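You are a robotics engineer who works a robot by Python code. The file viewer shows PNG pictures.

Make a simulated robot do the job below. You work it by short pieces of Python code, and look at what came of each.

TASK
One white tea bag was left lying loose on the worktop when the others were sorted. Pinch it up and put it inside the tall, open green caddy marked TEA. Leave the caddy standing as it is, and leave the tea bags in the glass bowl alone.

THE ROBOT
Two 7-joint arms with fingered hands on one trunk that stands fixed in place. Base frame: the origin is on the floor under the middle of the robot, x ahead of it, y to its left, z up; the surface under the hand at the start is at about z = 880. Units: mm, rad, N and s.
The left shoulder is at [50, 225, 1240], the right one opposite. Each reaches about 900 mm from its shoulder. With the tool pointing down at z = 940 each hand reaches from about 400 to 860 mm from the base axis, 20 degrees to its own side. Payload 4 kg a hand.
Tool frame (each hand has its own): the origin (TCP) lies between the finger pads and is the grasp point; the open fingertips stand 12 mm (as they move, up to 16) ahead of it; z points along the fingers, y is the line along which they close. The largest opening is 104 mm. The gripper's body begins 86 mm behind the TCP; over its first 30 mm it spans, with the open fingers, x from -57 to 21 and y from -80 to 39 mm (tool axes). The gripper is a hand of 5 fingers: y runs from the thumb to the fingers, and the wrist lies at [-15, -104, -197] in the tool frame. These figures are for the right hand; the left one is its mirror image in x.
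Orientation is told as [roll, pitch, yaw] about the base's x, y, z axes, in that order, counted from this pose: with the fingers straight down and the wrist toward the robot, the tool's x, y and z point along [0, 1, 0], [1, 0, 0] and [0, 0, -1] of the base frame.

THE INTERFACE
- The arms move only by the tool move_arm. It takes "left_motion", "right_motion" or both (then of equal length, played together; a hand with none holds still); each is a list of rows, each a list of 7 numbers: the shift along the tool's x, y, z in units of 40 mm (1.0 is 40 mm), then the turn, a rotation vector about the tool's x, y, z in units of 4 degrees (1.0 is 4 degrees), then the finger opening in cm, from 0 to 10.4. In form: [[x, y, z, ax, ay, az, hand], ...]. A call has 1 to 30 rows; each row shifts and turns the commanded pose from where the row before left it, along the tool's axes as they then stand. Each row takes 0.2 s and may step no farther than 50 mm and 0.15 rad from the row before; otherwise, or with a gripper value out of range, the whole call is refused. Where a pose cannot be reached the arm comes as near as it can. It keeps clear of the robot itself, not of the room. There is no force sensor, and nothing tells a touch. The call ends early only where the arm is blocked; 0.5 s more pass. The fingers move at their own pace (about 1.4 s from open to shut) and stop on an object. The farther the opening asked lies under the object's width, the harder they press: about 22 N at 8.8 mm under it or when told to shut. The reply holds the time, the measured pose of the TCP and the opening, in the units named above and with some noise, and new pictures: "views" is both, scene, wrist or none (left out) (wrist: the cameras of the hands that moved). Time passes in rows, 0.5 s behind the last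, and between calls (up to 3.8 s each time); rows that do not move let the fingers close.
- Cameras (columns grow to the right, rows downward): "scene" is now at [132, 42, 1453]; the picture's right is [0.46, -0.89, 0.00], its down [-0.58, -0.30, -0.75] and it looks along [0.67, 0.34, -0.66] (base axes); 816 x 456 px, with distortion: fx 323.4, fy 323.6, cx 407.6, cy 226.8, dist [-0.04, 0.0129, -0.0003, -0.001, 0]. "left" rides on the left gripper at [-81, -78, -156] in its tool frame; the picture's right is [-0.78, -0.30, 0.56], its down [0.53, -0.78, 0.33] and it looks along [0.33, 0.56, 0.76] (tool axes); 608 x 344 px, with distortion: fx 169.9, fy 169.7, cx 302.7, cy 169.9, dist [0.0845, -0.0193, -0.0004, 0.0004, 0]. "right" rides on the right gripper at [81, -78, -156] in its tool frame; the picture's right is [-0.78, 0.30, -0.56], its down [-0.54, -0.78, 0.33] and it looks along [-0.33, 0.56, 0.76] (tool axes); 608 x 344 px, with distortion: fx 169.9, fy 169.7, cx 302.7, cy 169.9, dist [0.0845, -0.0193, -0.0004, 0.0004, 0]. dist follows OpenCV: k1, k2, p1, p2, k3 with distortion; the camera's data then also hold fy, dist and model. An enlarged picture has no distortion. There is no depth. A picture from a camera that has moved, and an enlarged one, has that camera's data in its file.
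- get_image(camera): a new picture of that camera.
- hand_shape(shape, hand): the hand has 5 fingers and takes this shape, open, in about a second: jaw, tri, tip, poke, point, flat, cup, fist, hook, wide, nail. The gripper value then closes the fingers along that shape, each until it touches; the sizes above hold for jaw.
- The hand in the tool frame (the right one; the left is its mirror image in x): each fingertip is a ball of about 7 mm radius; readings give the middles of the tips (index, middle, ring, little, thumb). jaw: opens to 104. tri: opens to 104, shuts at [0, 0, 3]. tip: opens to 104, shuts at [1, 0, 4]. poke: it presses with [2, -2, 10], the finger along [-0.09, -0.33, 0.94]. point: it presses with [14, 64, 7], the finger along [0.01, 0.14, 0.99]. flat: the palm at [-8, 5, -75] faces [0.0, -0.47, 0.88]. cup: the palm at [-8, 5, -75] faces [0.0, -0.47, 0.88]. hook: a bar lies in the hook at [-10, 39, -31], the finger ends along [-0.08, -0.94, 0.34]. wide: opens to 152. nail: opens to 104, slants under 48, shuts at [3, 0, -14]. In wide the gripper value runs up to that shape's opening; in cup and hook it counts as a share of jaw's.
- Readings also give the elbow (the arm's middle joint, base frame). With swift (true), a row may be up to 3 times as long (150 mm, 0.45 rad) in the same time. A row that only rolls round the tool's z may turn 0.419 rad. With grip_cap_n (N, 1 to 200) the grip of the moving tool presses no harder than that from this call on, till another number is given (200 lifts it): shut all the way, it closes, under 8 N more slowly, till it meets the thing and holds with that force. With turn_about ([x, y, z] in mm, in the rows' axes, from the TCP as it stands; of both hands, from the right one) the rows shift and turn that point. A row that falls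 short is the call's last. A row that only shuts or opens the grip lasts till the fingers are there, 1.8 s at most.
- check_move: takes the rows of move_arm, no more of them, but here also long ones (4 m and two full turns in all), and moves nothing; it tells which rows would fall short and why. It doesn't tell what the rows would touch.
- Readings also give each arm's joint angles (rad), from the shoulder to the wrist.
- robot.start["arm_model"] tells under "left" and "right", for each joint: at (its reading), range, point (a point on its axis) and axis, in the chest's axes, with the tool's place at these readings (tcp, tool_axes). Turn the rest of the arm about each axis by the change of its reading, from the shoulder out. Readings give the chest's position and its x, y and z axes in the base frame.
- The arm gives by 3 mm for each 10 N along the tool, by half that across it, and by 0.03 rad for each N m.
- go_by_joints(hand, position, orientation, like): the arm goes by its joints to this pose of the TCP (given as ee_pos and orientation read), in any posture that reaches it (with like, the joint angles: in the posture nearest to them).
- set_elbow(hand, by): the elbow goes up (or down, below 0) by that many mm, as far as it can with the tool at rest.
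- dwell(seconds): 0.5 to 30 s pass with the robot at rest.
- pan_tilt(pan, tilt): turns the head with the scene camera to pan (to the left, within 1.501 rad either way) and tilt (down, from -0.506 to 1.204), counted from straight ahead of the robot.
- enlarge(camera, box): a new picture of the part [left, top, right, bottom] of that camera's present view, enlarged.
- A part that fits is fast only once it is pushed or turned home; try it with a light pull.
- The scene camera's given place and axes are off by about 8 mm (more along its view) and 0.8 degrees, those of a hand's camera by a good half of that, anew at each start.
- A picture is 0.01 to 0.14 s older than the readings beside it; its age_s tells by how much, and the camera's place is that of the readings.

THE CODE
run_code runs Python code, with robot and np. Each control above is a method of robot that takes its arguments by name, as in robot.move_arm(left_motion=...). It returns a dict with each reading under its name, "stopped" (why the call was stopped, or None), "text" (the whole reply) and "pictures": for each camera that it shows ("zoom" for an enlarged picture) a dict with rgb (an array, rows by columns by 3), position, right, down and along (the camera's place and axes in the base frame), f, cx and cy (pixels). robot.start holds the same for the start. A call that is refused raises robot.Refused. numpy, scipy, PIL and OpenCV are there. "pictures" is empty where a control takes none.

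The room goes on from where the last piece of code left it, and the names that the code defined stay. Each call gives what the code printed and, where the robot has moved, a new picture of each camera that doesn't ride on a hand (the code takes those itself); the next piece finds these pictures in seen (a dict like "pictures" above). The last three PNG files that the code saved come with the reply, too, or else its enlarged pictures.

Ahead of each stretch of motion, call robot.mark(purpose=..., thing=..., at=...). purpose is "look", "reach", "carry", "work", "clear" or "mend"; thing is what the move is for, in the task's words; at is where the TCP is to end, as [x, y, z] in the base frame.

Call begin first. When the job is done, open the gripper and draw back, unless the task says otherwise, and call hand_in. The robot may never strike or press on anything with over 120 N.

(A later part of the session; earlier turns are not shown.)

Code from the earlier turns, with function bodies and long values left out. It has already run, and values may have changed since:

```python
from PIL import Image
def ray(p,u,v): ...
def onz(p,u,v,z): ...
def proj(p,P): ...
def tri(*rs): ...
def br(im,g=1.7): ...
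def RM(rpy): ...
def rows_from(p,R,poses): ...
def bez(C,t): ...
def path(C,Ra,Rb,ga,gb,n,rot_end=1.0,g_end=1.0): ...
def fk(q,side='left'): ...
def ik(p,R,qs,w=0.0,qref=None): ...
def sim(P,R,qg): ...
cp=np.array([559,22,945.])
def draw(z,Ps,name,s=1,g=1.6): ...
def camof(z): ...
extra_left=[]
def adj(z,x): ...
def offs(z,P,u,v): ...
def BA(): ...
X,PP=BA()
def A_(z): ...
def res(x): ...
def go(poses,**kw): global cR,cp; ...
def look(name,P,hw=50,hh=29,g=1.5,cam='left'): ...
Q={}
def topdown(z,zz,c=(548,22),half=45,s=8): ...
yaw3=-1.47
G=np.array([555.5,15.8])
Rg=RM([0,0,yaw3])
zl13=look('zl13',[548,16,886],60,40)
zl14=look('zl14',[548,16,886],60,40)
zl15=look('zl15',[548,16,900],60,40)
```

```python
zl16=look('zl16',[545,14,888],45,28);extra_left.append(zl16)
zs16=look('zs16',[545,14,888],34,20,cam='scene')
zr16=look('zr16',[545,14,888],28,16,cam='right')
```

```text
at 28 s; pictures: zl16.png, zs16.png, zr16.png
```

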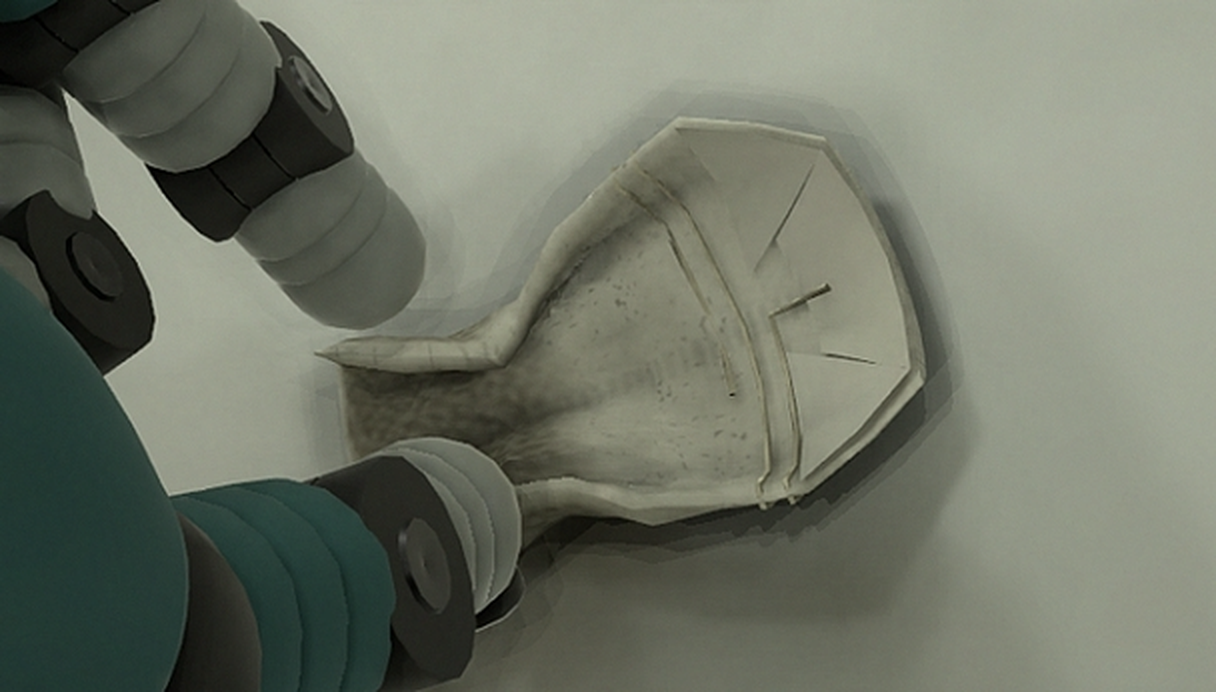

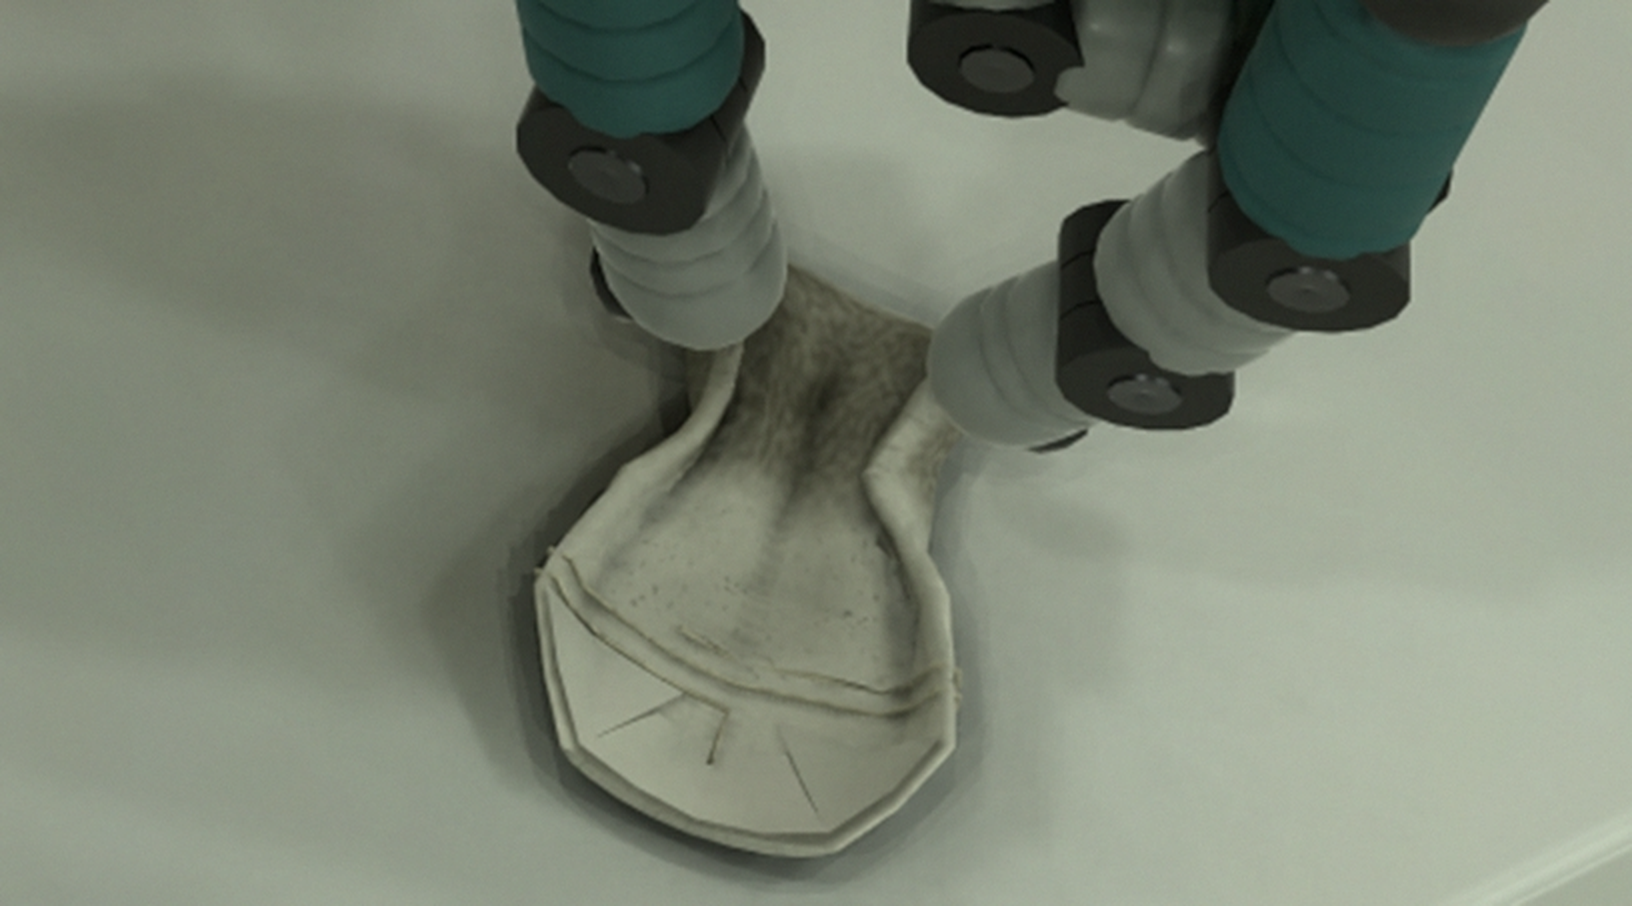

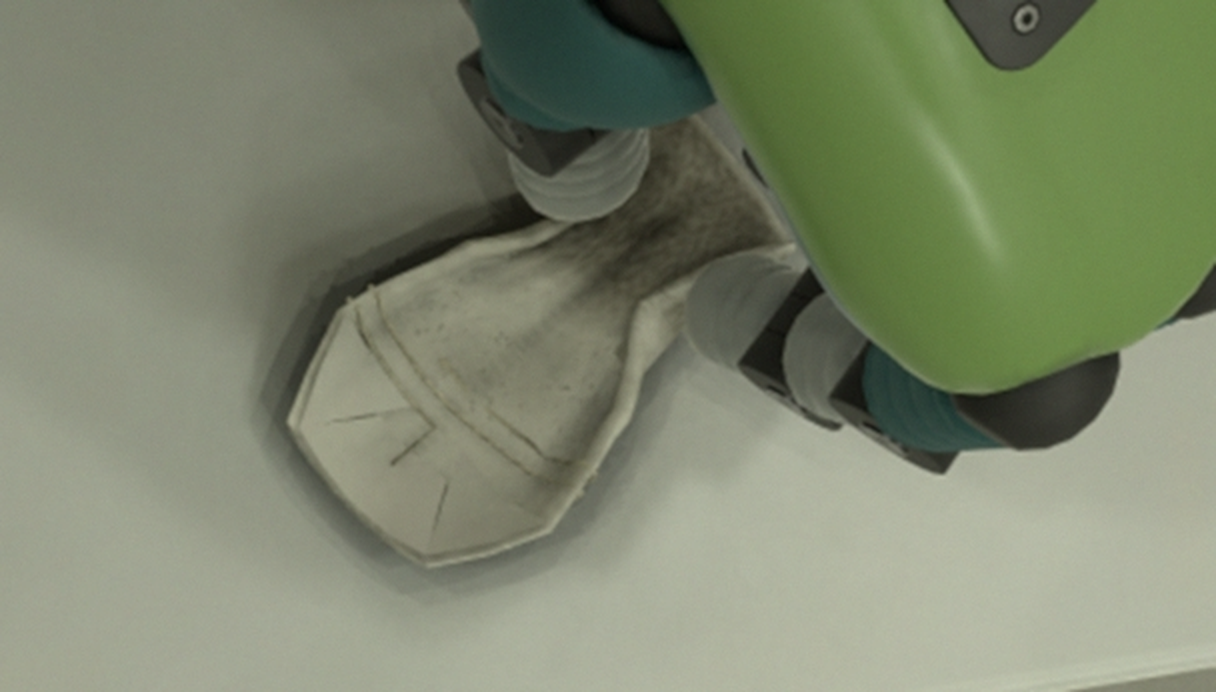

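```python
L=A_(zl16);S=adj(zs16,X[0:6]);Rr=adj(zr16,X[6:12])
o={'waistF':[(L,503,358),(S,868,470),(Rr,638,303)],'kn':[(L,655,524),(S,622,467),(Rr,466,241)],'kf':[(L,556,232),(S,946,596),(Rr,630,415)],
'knot_n':[(L,765,507),(S,551,549),(Rr,373,287)],'knot_f':[(L,620,168),(S,958,672),(Rr,596,474)],
'C':[(L,808,495),(S,535,582),(Rr,340,310)],'D':[(L,924,380),(S,562,750),(Rr,288,426)],
'E':[(L,826,139),(S,835,853),(Rr,428,568)],'F':[(L,679,119),(S,954,748),(Rr,552,532)],'staple':[(L,772,316),(S,727,711),(Rr,433,428)],'staple2':[(L,828,287),(S,711,764),(Rr,392,464)],'thread':[(L,733,395),(S,678,628)]}
for n,v in o.items():
    P,e=tri(*[ray(z,u/2,w/2) for z,u,w in v]);Q[n]=P;print(n,P.round(1),np.round(e,1))
Image.fromarray(np.hstack([topdown(Rr,890,c=(545,14)),topdown(S,890,c=(545,14))])).save('td.png')
```

```text
waistF [552.6  12.3 888.5] [1.8 0.4 1.4]
kn [543.1  32.2 887.5] [1.5 0.5 1.5]
kf [543.1   3.  888.4] [2.  0.4 1.6]
knot_n [531.6  35.3 888.5] [1.7 0.2 1.5]
knot_f [5.350e+02 5.000e-01 8.896e+02] [1.3 0.1 1.2]
C [527.3  35.8 889. ] [1.8 0.1 1.7]
D [515.7  29.1 883.8] [1.6 0.2 1.6]
E [515.6   5.7 885.7] [1.7 0.4 1.5]
F [ 5.270e+02 -8.000e-01  8.904e+02] [1.7 0.3 1.5]
staple [527.5  17.3 881.7] [1.8 0.2 1.6]
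staple2 [521.3  17.3 882.4] [1.7 0.2 1.5]
thread [536.   22.6 879.1] [0.7 0.7]
at 28 s; pictures: td.png
```

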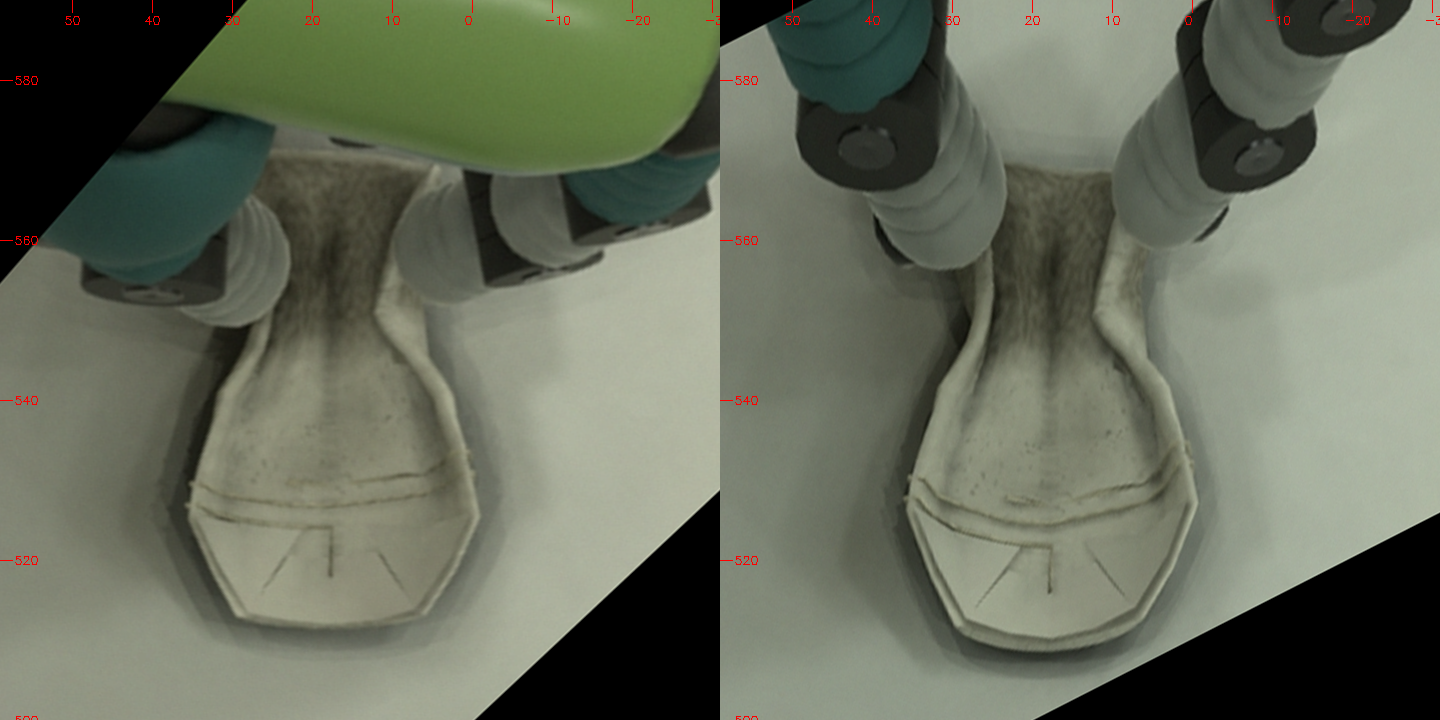

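```python
G0=cp[:2].copy();y0=yaw3;yaw4=-1.55;G=np.array([536.5,15.9]);Rg=RM([0,0,yaw4])
poses=[(np.r_[G0+(G-G0)*k,z],RM([0,0,y0+(yaw4-y0)*k]),o) for k,z,o in[(0.15,912,3.0),(0.45,911,4.8),(0.75,909,4.8),(0.95,905,4.8),(1,899,4.8),(1,893.5,4.8),(1,890.7,4.8)]]
robot.mark(purpose='mend',thing='loose white tea bag',at=[536.5,15.9,890.7])
a14=go(poses,views='wrist',grip_cap_n=10)
zl17=look('zl17',[542,17,886],60,40);extra_left.append(zl17)
zs17=look('zs17',[542,17,888],36,22,cam='scene')
```

```text
stopped None t 29.2 [534.4, 15.2, 892.1] [-0.003, -0.003, -1.549] gap 44.3 [0.0, 29.2, 3.9] [0.1, -31.9, 2.7] [1.112, 0.496, -1.321, 1.468, 1.595, -1.038, -0.744]
at 29 s; pictures: scene, zl17.png, zs17.png
```

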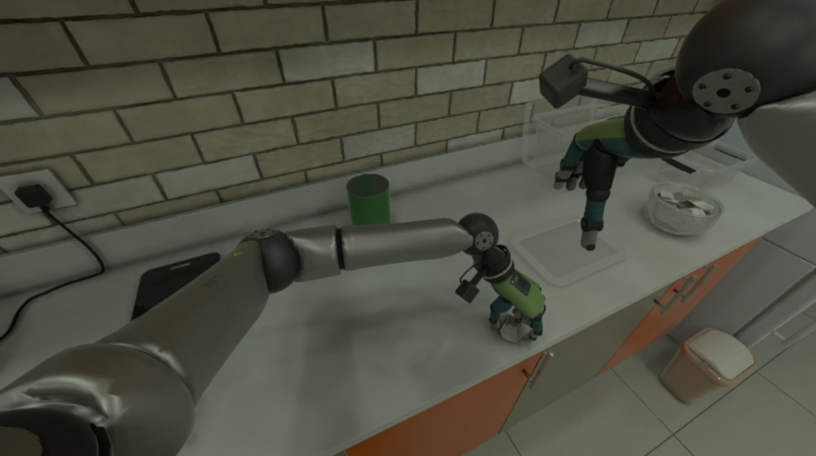

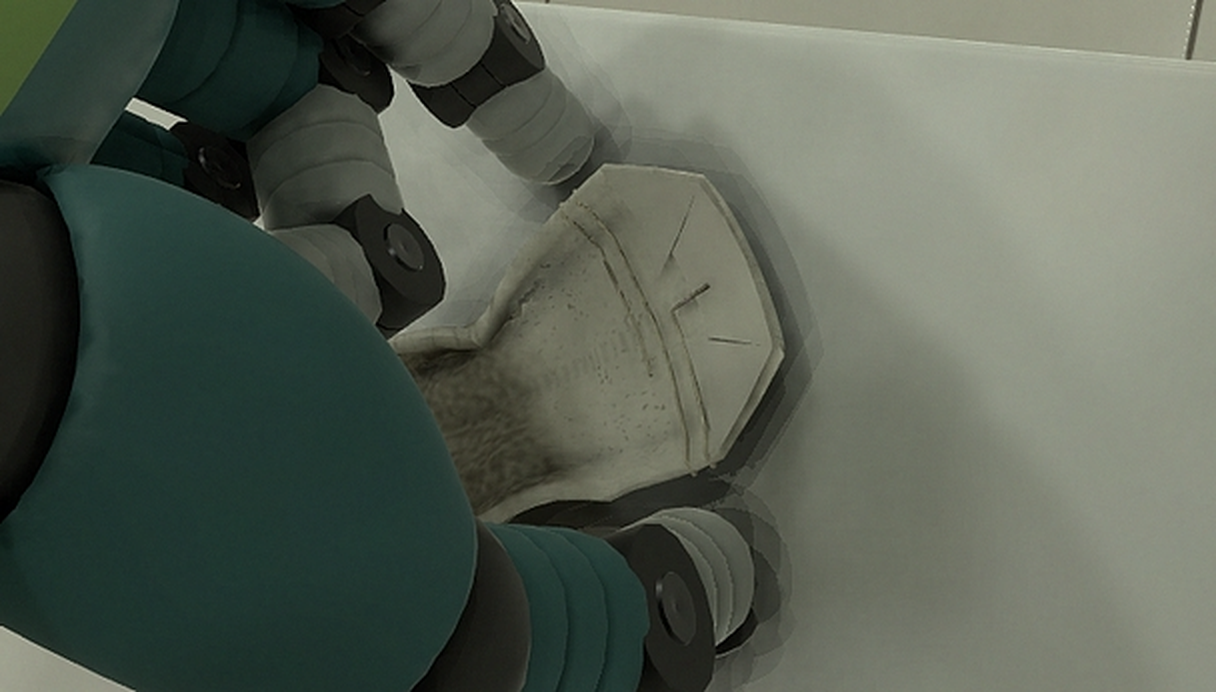

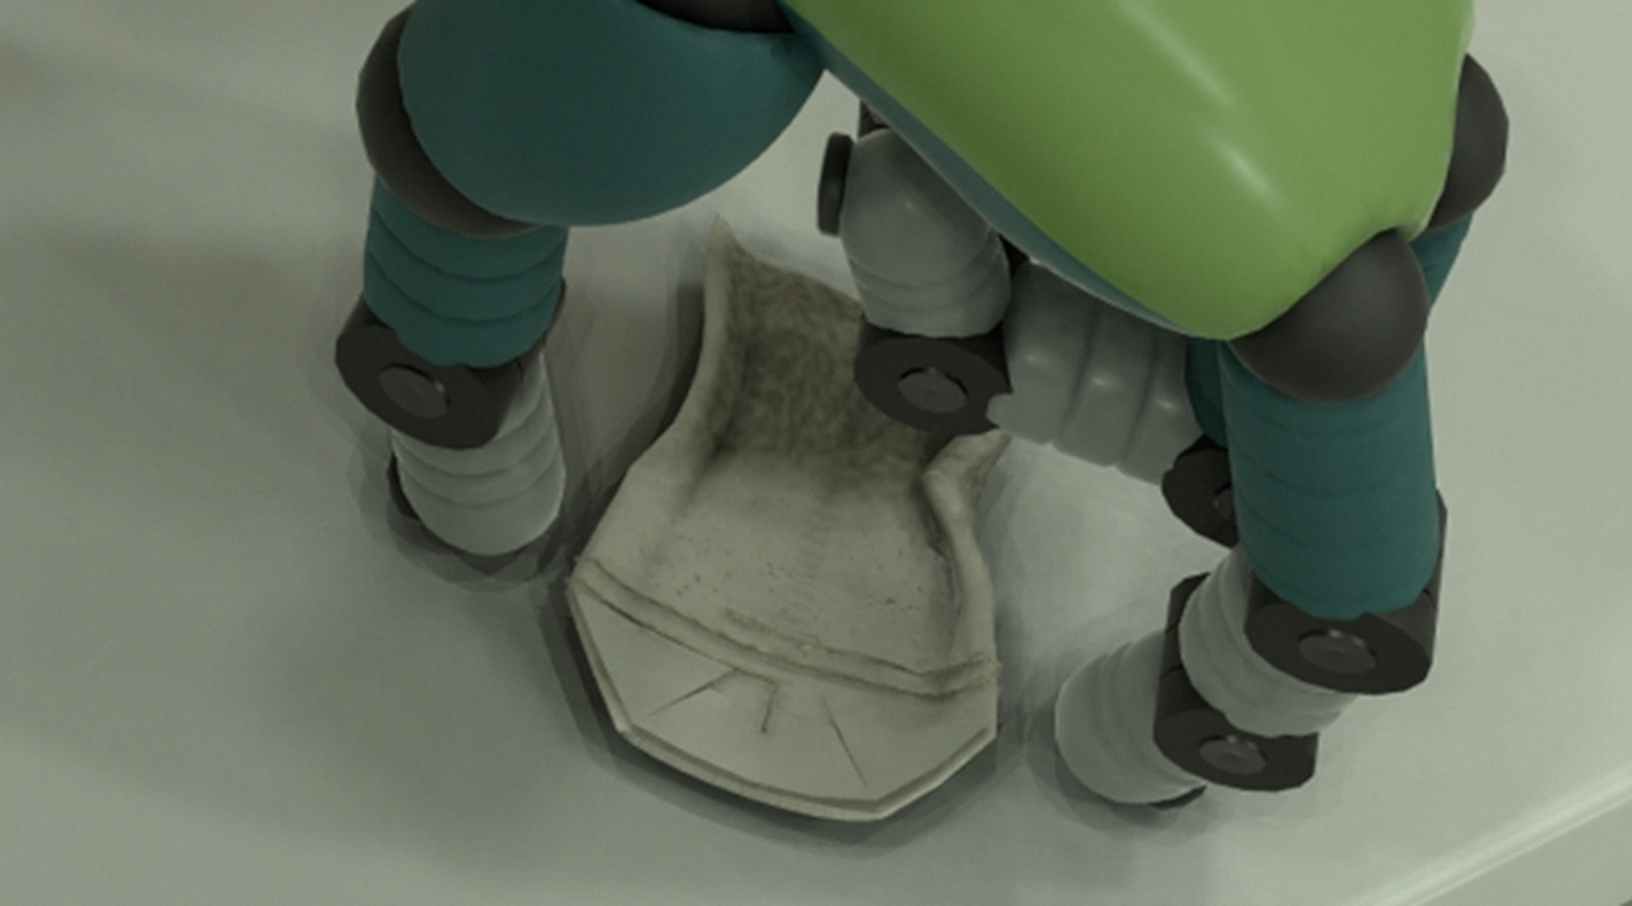

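```python
robot.mark(purpose='reach',thing='loose white tea bag',at=[536.5,15.9,890.7])
a15=go([(cp.copy(),Rg,0.5)]*4,grip_cap_n=2,views='wrist')
zl18=look('zl18',[542,17,886],50,32);extra_left.append(zl18)
zs18=look('zs18',[542,17,888],34,20,cam='scene')
```

```text
stopped None t 30.5 [534.6, 15.2, 892.0] [-0.002, -0.004, -1.549] gap 14.4 [-1.5, 11.9, 3.9] [0.8, -15.8, 3.1] [1.112, 0.496, -1.319, 1.468, 1.593, -1.038, -0.744]
at 31 s; pictures: scene, zl18.png, zs18.png
```

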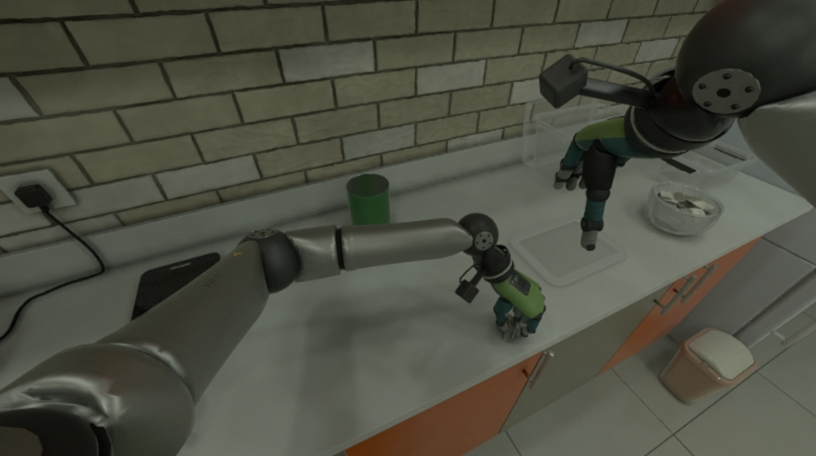

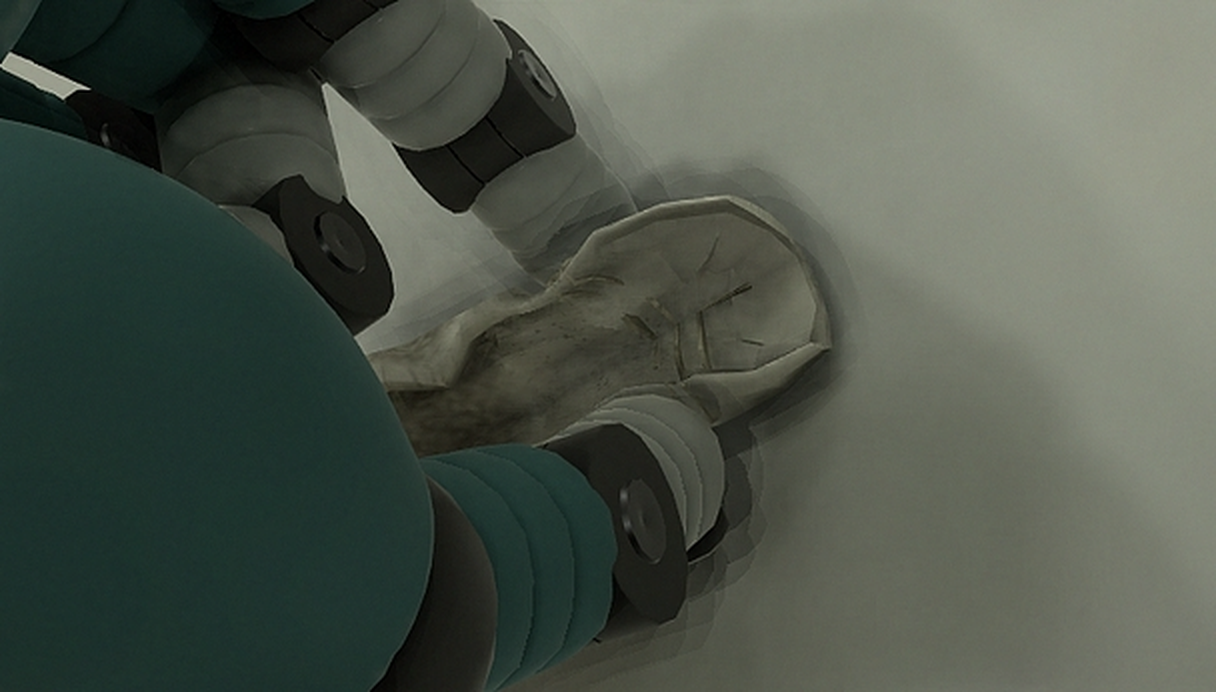

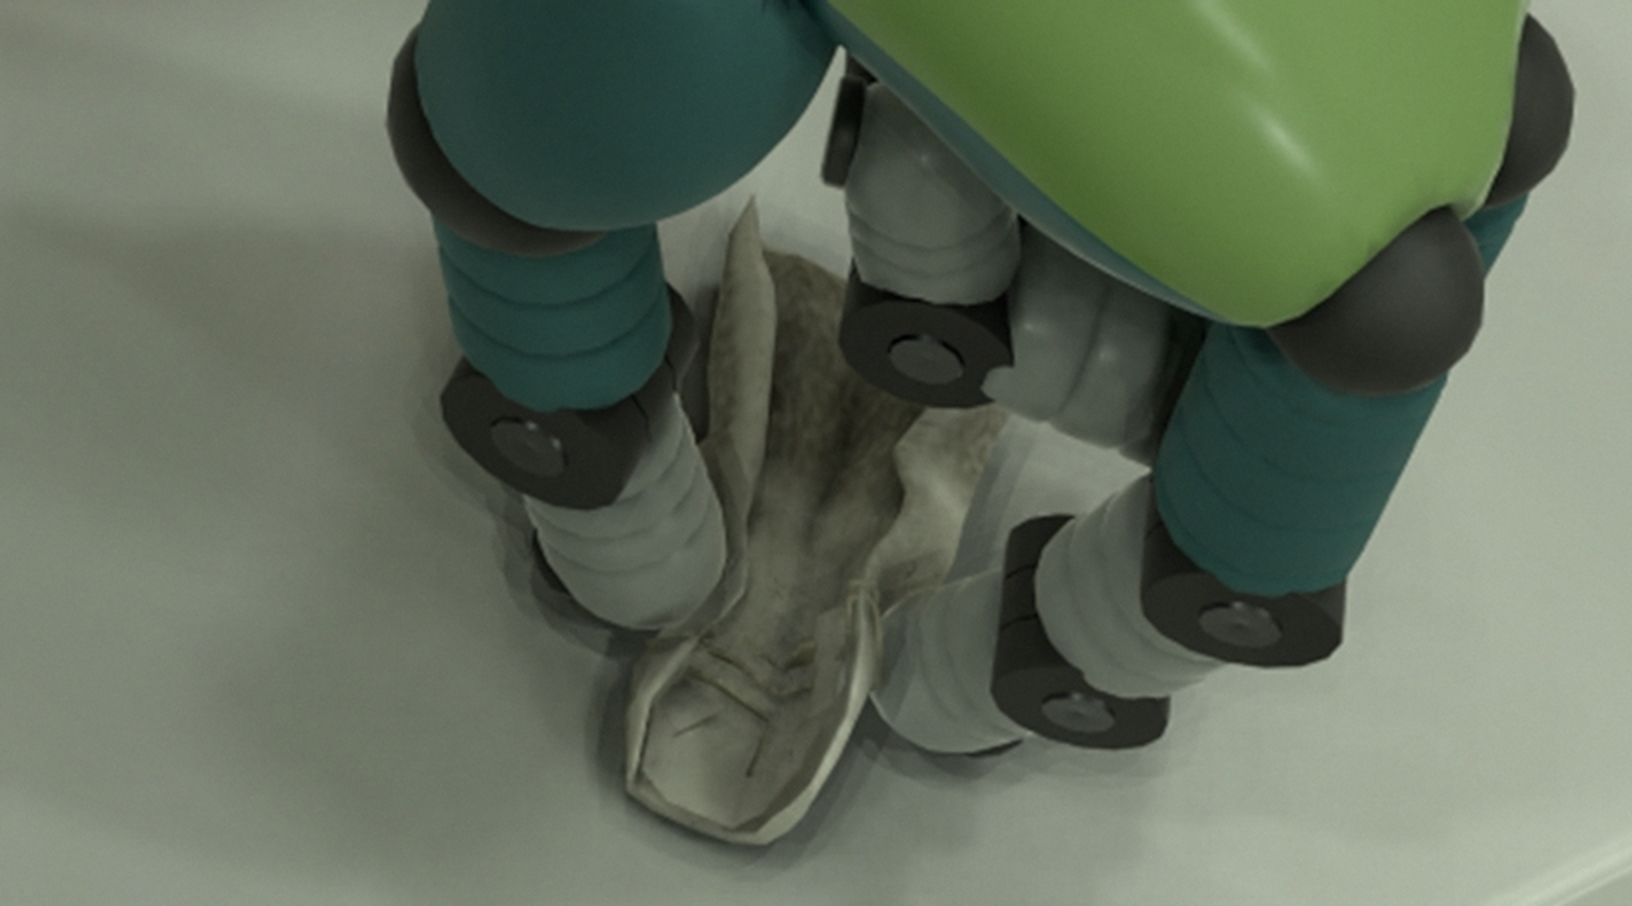

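```python
d=robot.dwell(seconds=0.5);print(d['time'],d['left_ee_pos'],d['left_finger_gap'],d['left_fingertips'][0],d['left_fingertips'][4])
zl19=look('zl19',[538,17,888],40,25);extra_left.append(zl19)
zs19=look('zs19',[540,17,888],34,20,cam='scene')
zr19=look('zr19',[540,17,888],28,16,cam='right')
```

```text
31.0 [534.6, 15.4, 891.7] 13.2 [-1.0, 10.5, 3.0] [0.1, -12.5, 1.8]
at 31 s; pictures: scene, zl19.png, zs19.png, zr19.png
```

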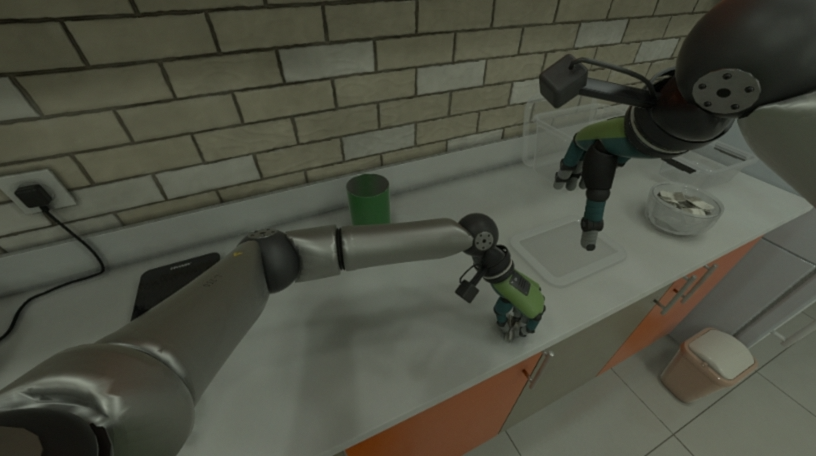

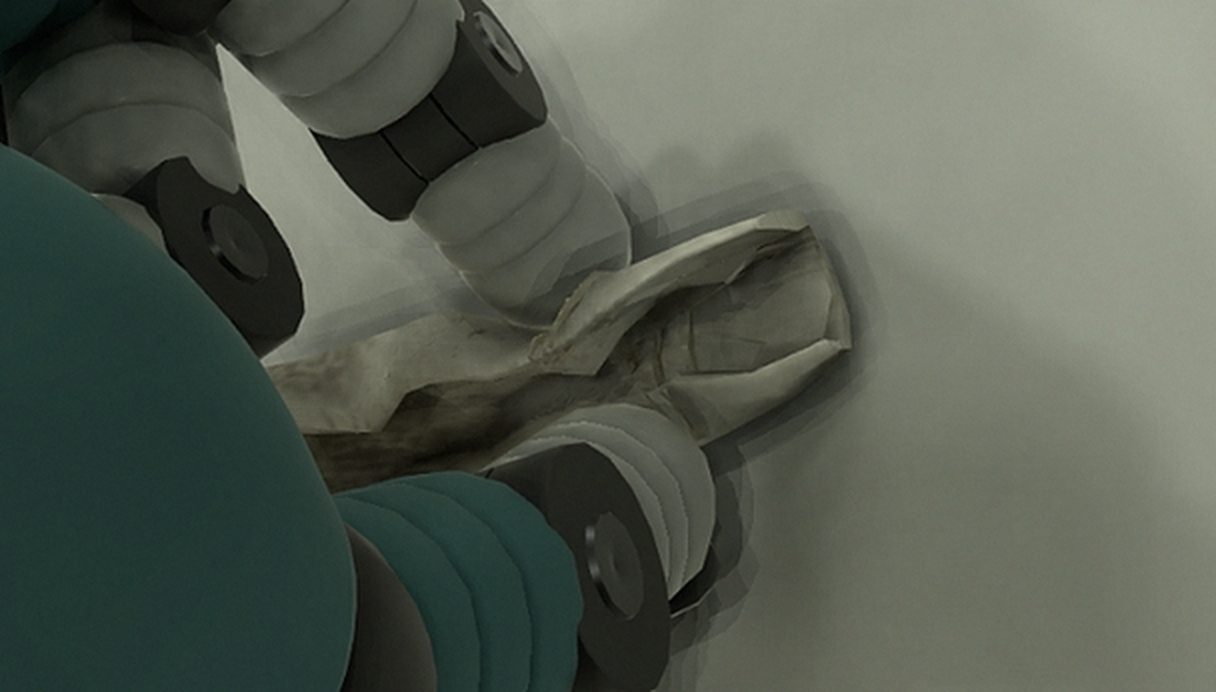

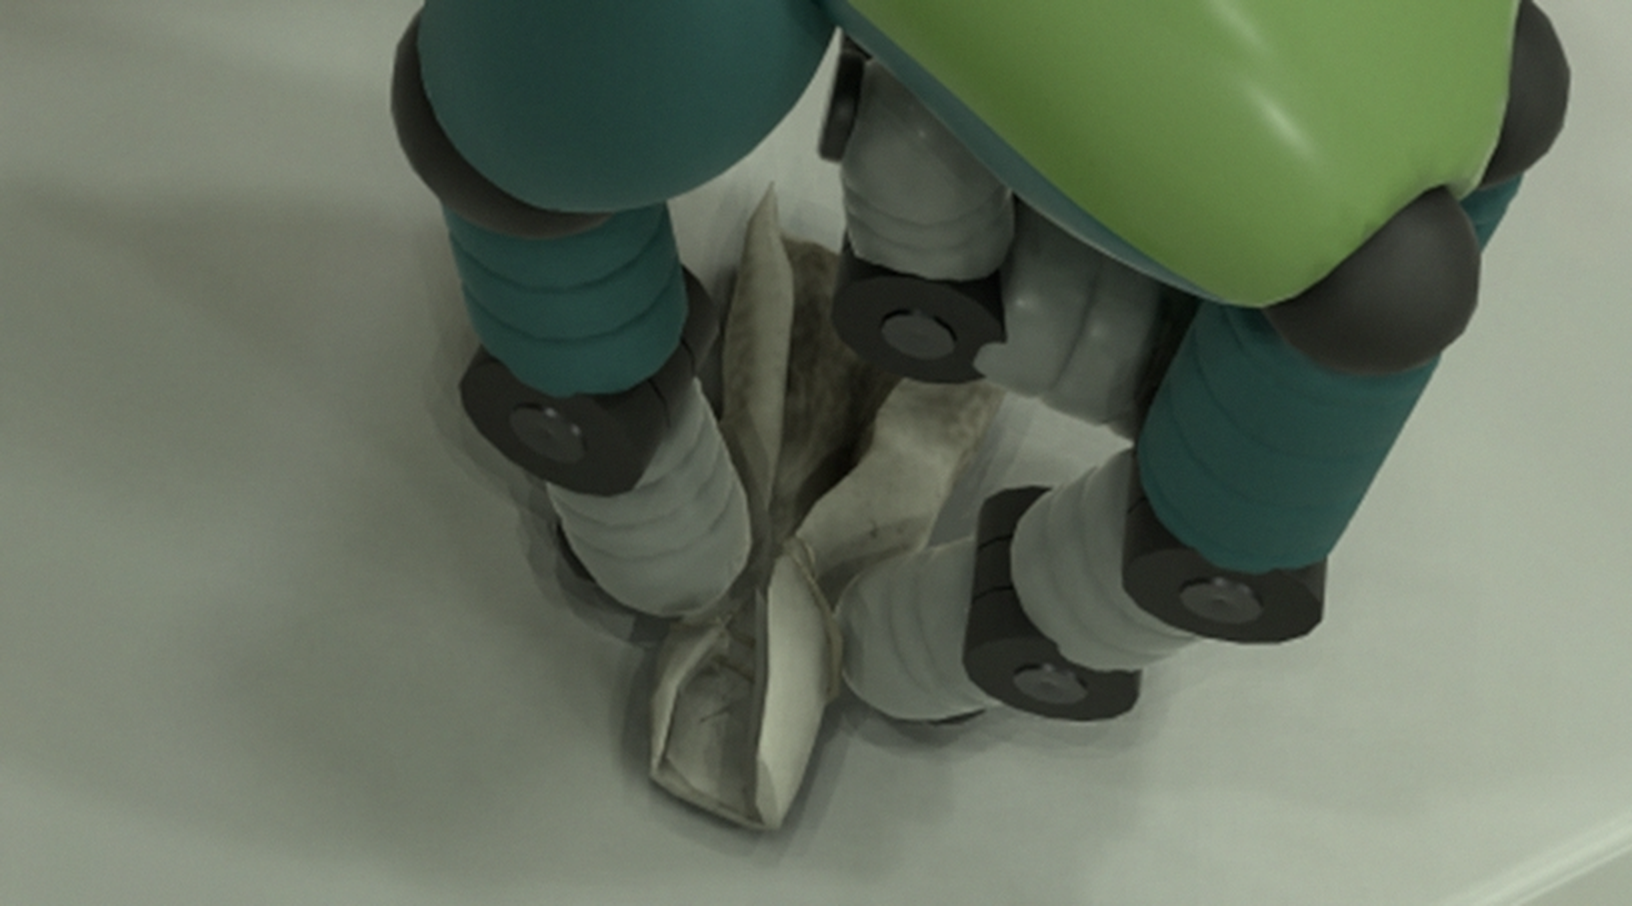

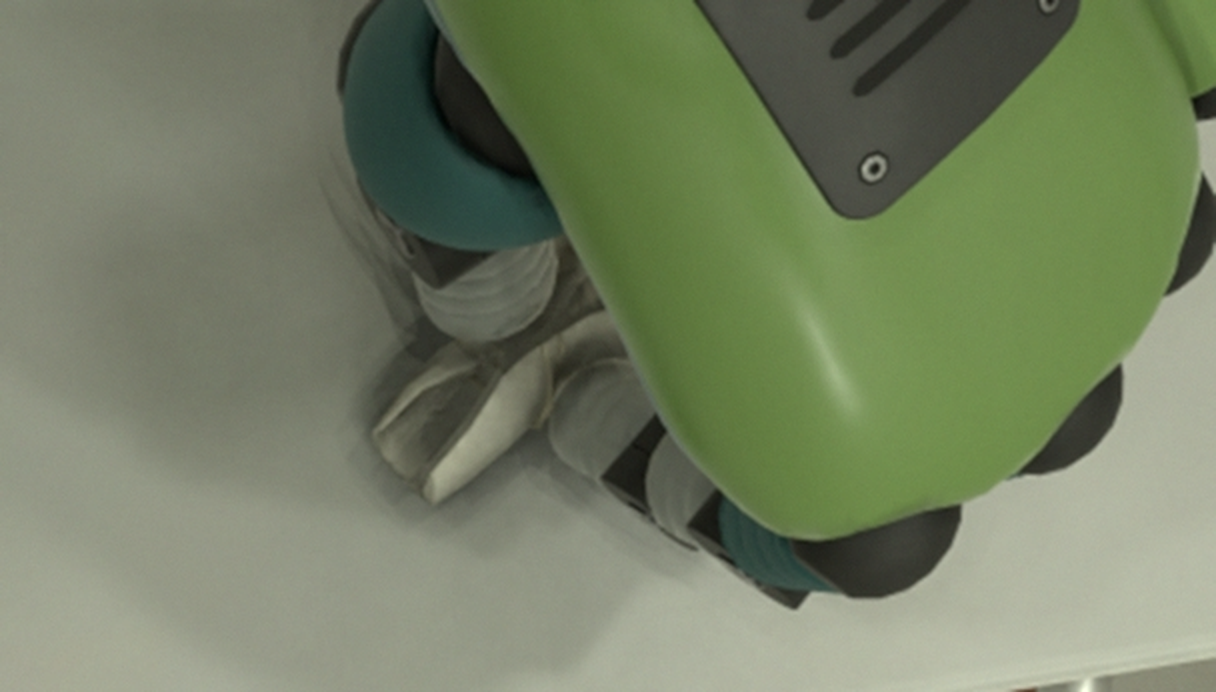

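```python
robot.mark(purpose='carry',thing='loose white tea bag',at=[536.5,15.9,914])
a16=go([(np.r_[G,z],Rg,0.5) for z in (893.5,899,906,914)],views='wrist')
zl20=look('zl20',[540,17,902],50,32);extra_left.append(zl20)
zs20=look('zs20',[540,17,902],36,24,cam='scene')
```

```text
stopped None t 32.7 [536.1, 16.3, 913.3] [-0.003, -0.003, -1.549] gap 8.8 [-0.6, 9.2, 5.2] [-0.2, -12.0, 3.4] [1.14, 0.499, -1.306, 1.492, 1.6, -1.07, -0.712]
at 33 s; pictures: scene, zl20.png, zs20.png
```

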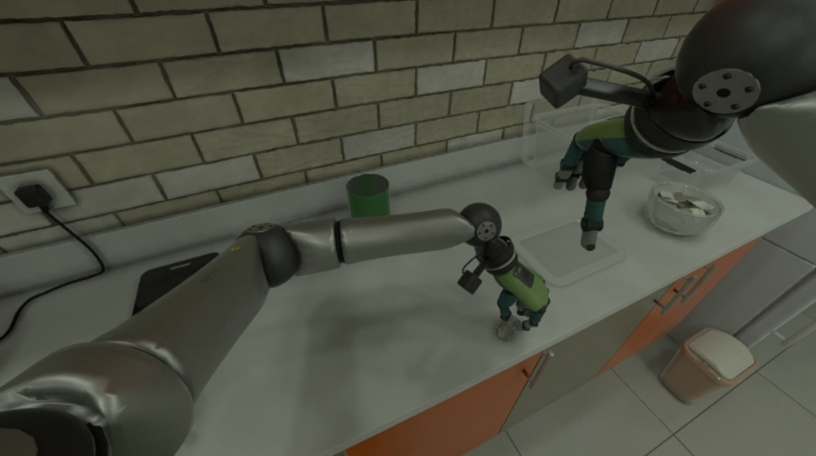

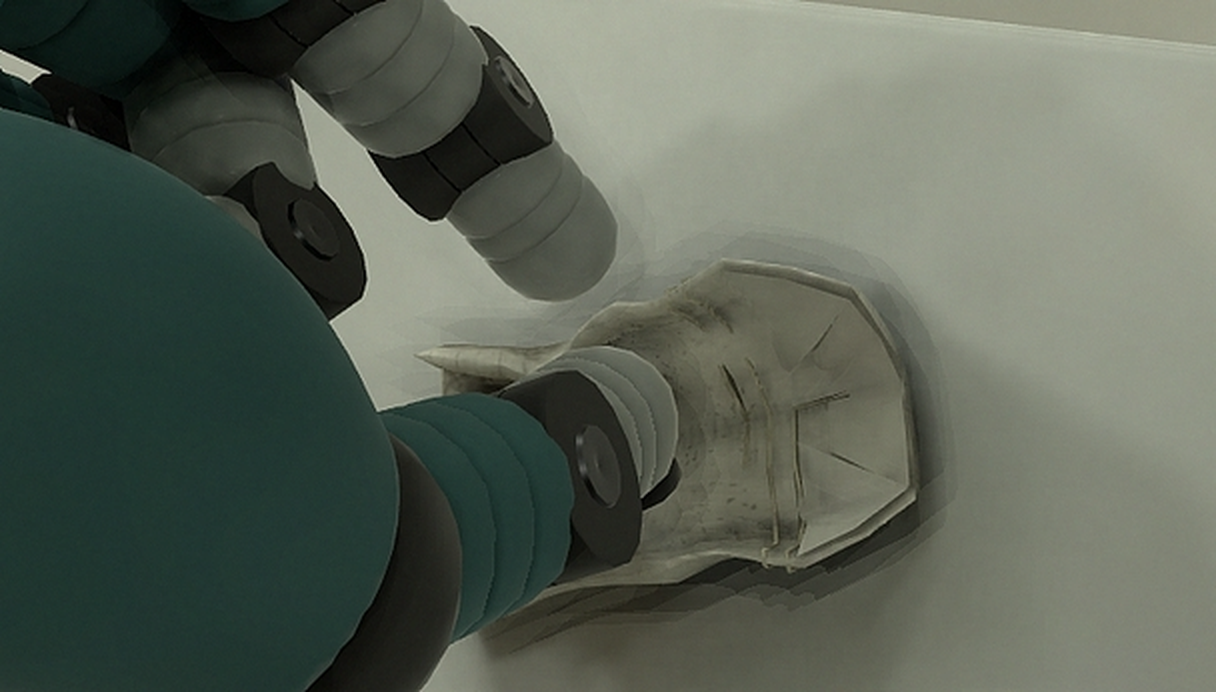

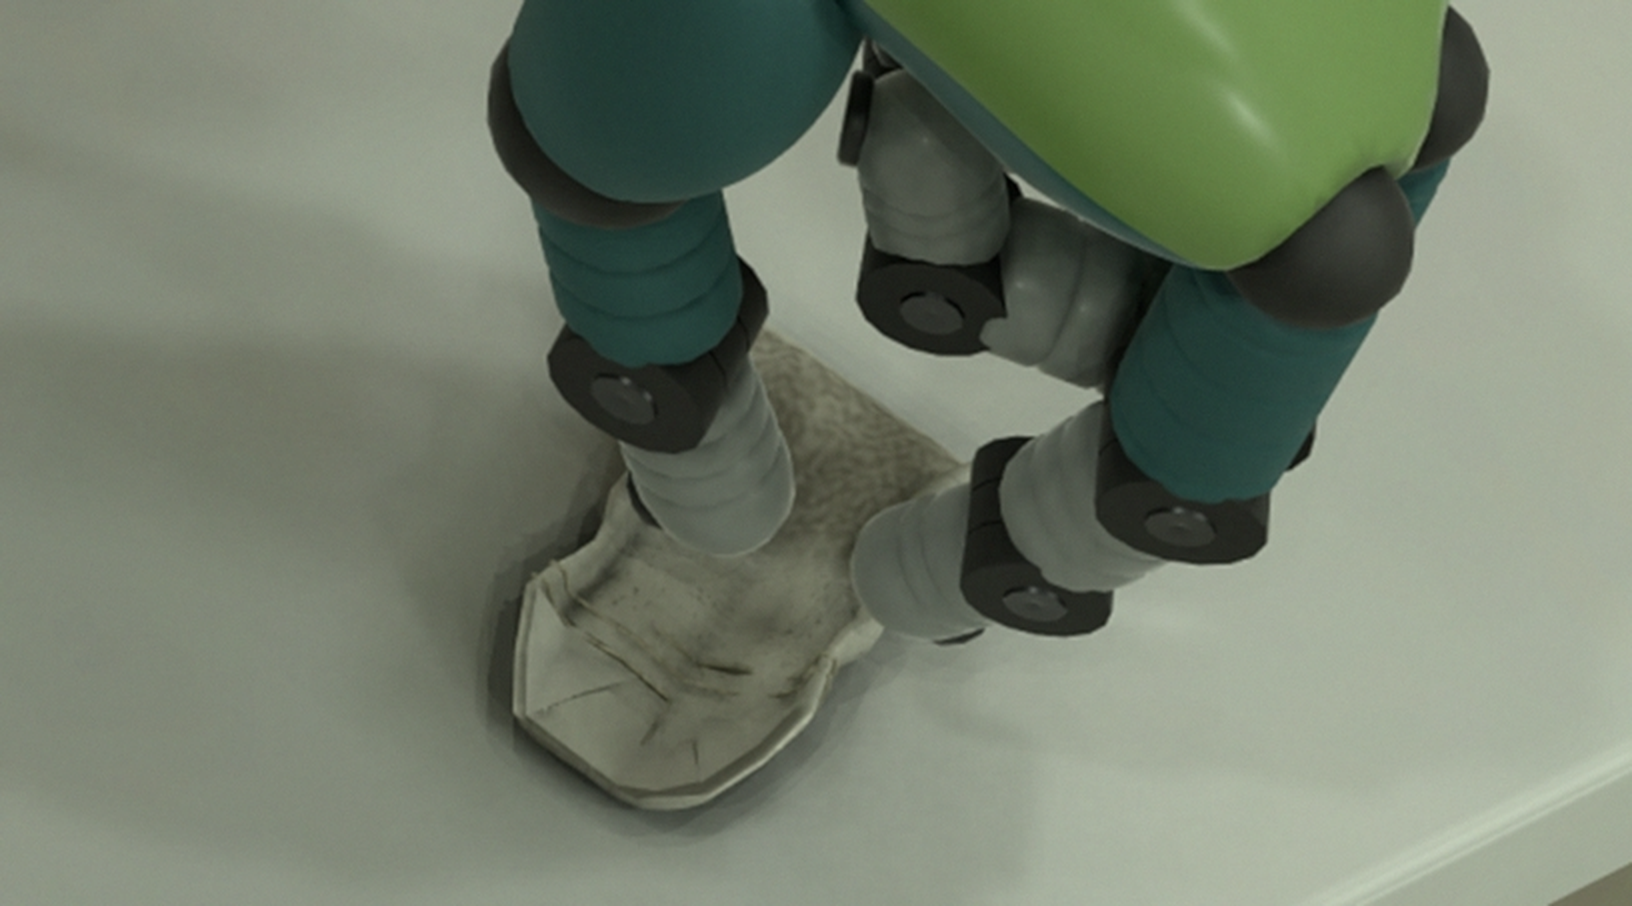

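```python
zl21=look('zl21',[538,22,888],45,28);extra_left.append(zl21)
zs21=look('zs21',[538,22,888],34,20,cam='scene')
zr21=look('zr21',[538,22,888],28,16,cam='right')
```

```text
at 33 s; pictures: zl21.png, zs21.png, zr21.png
```

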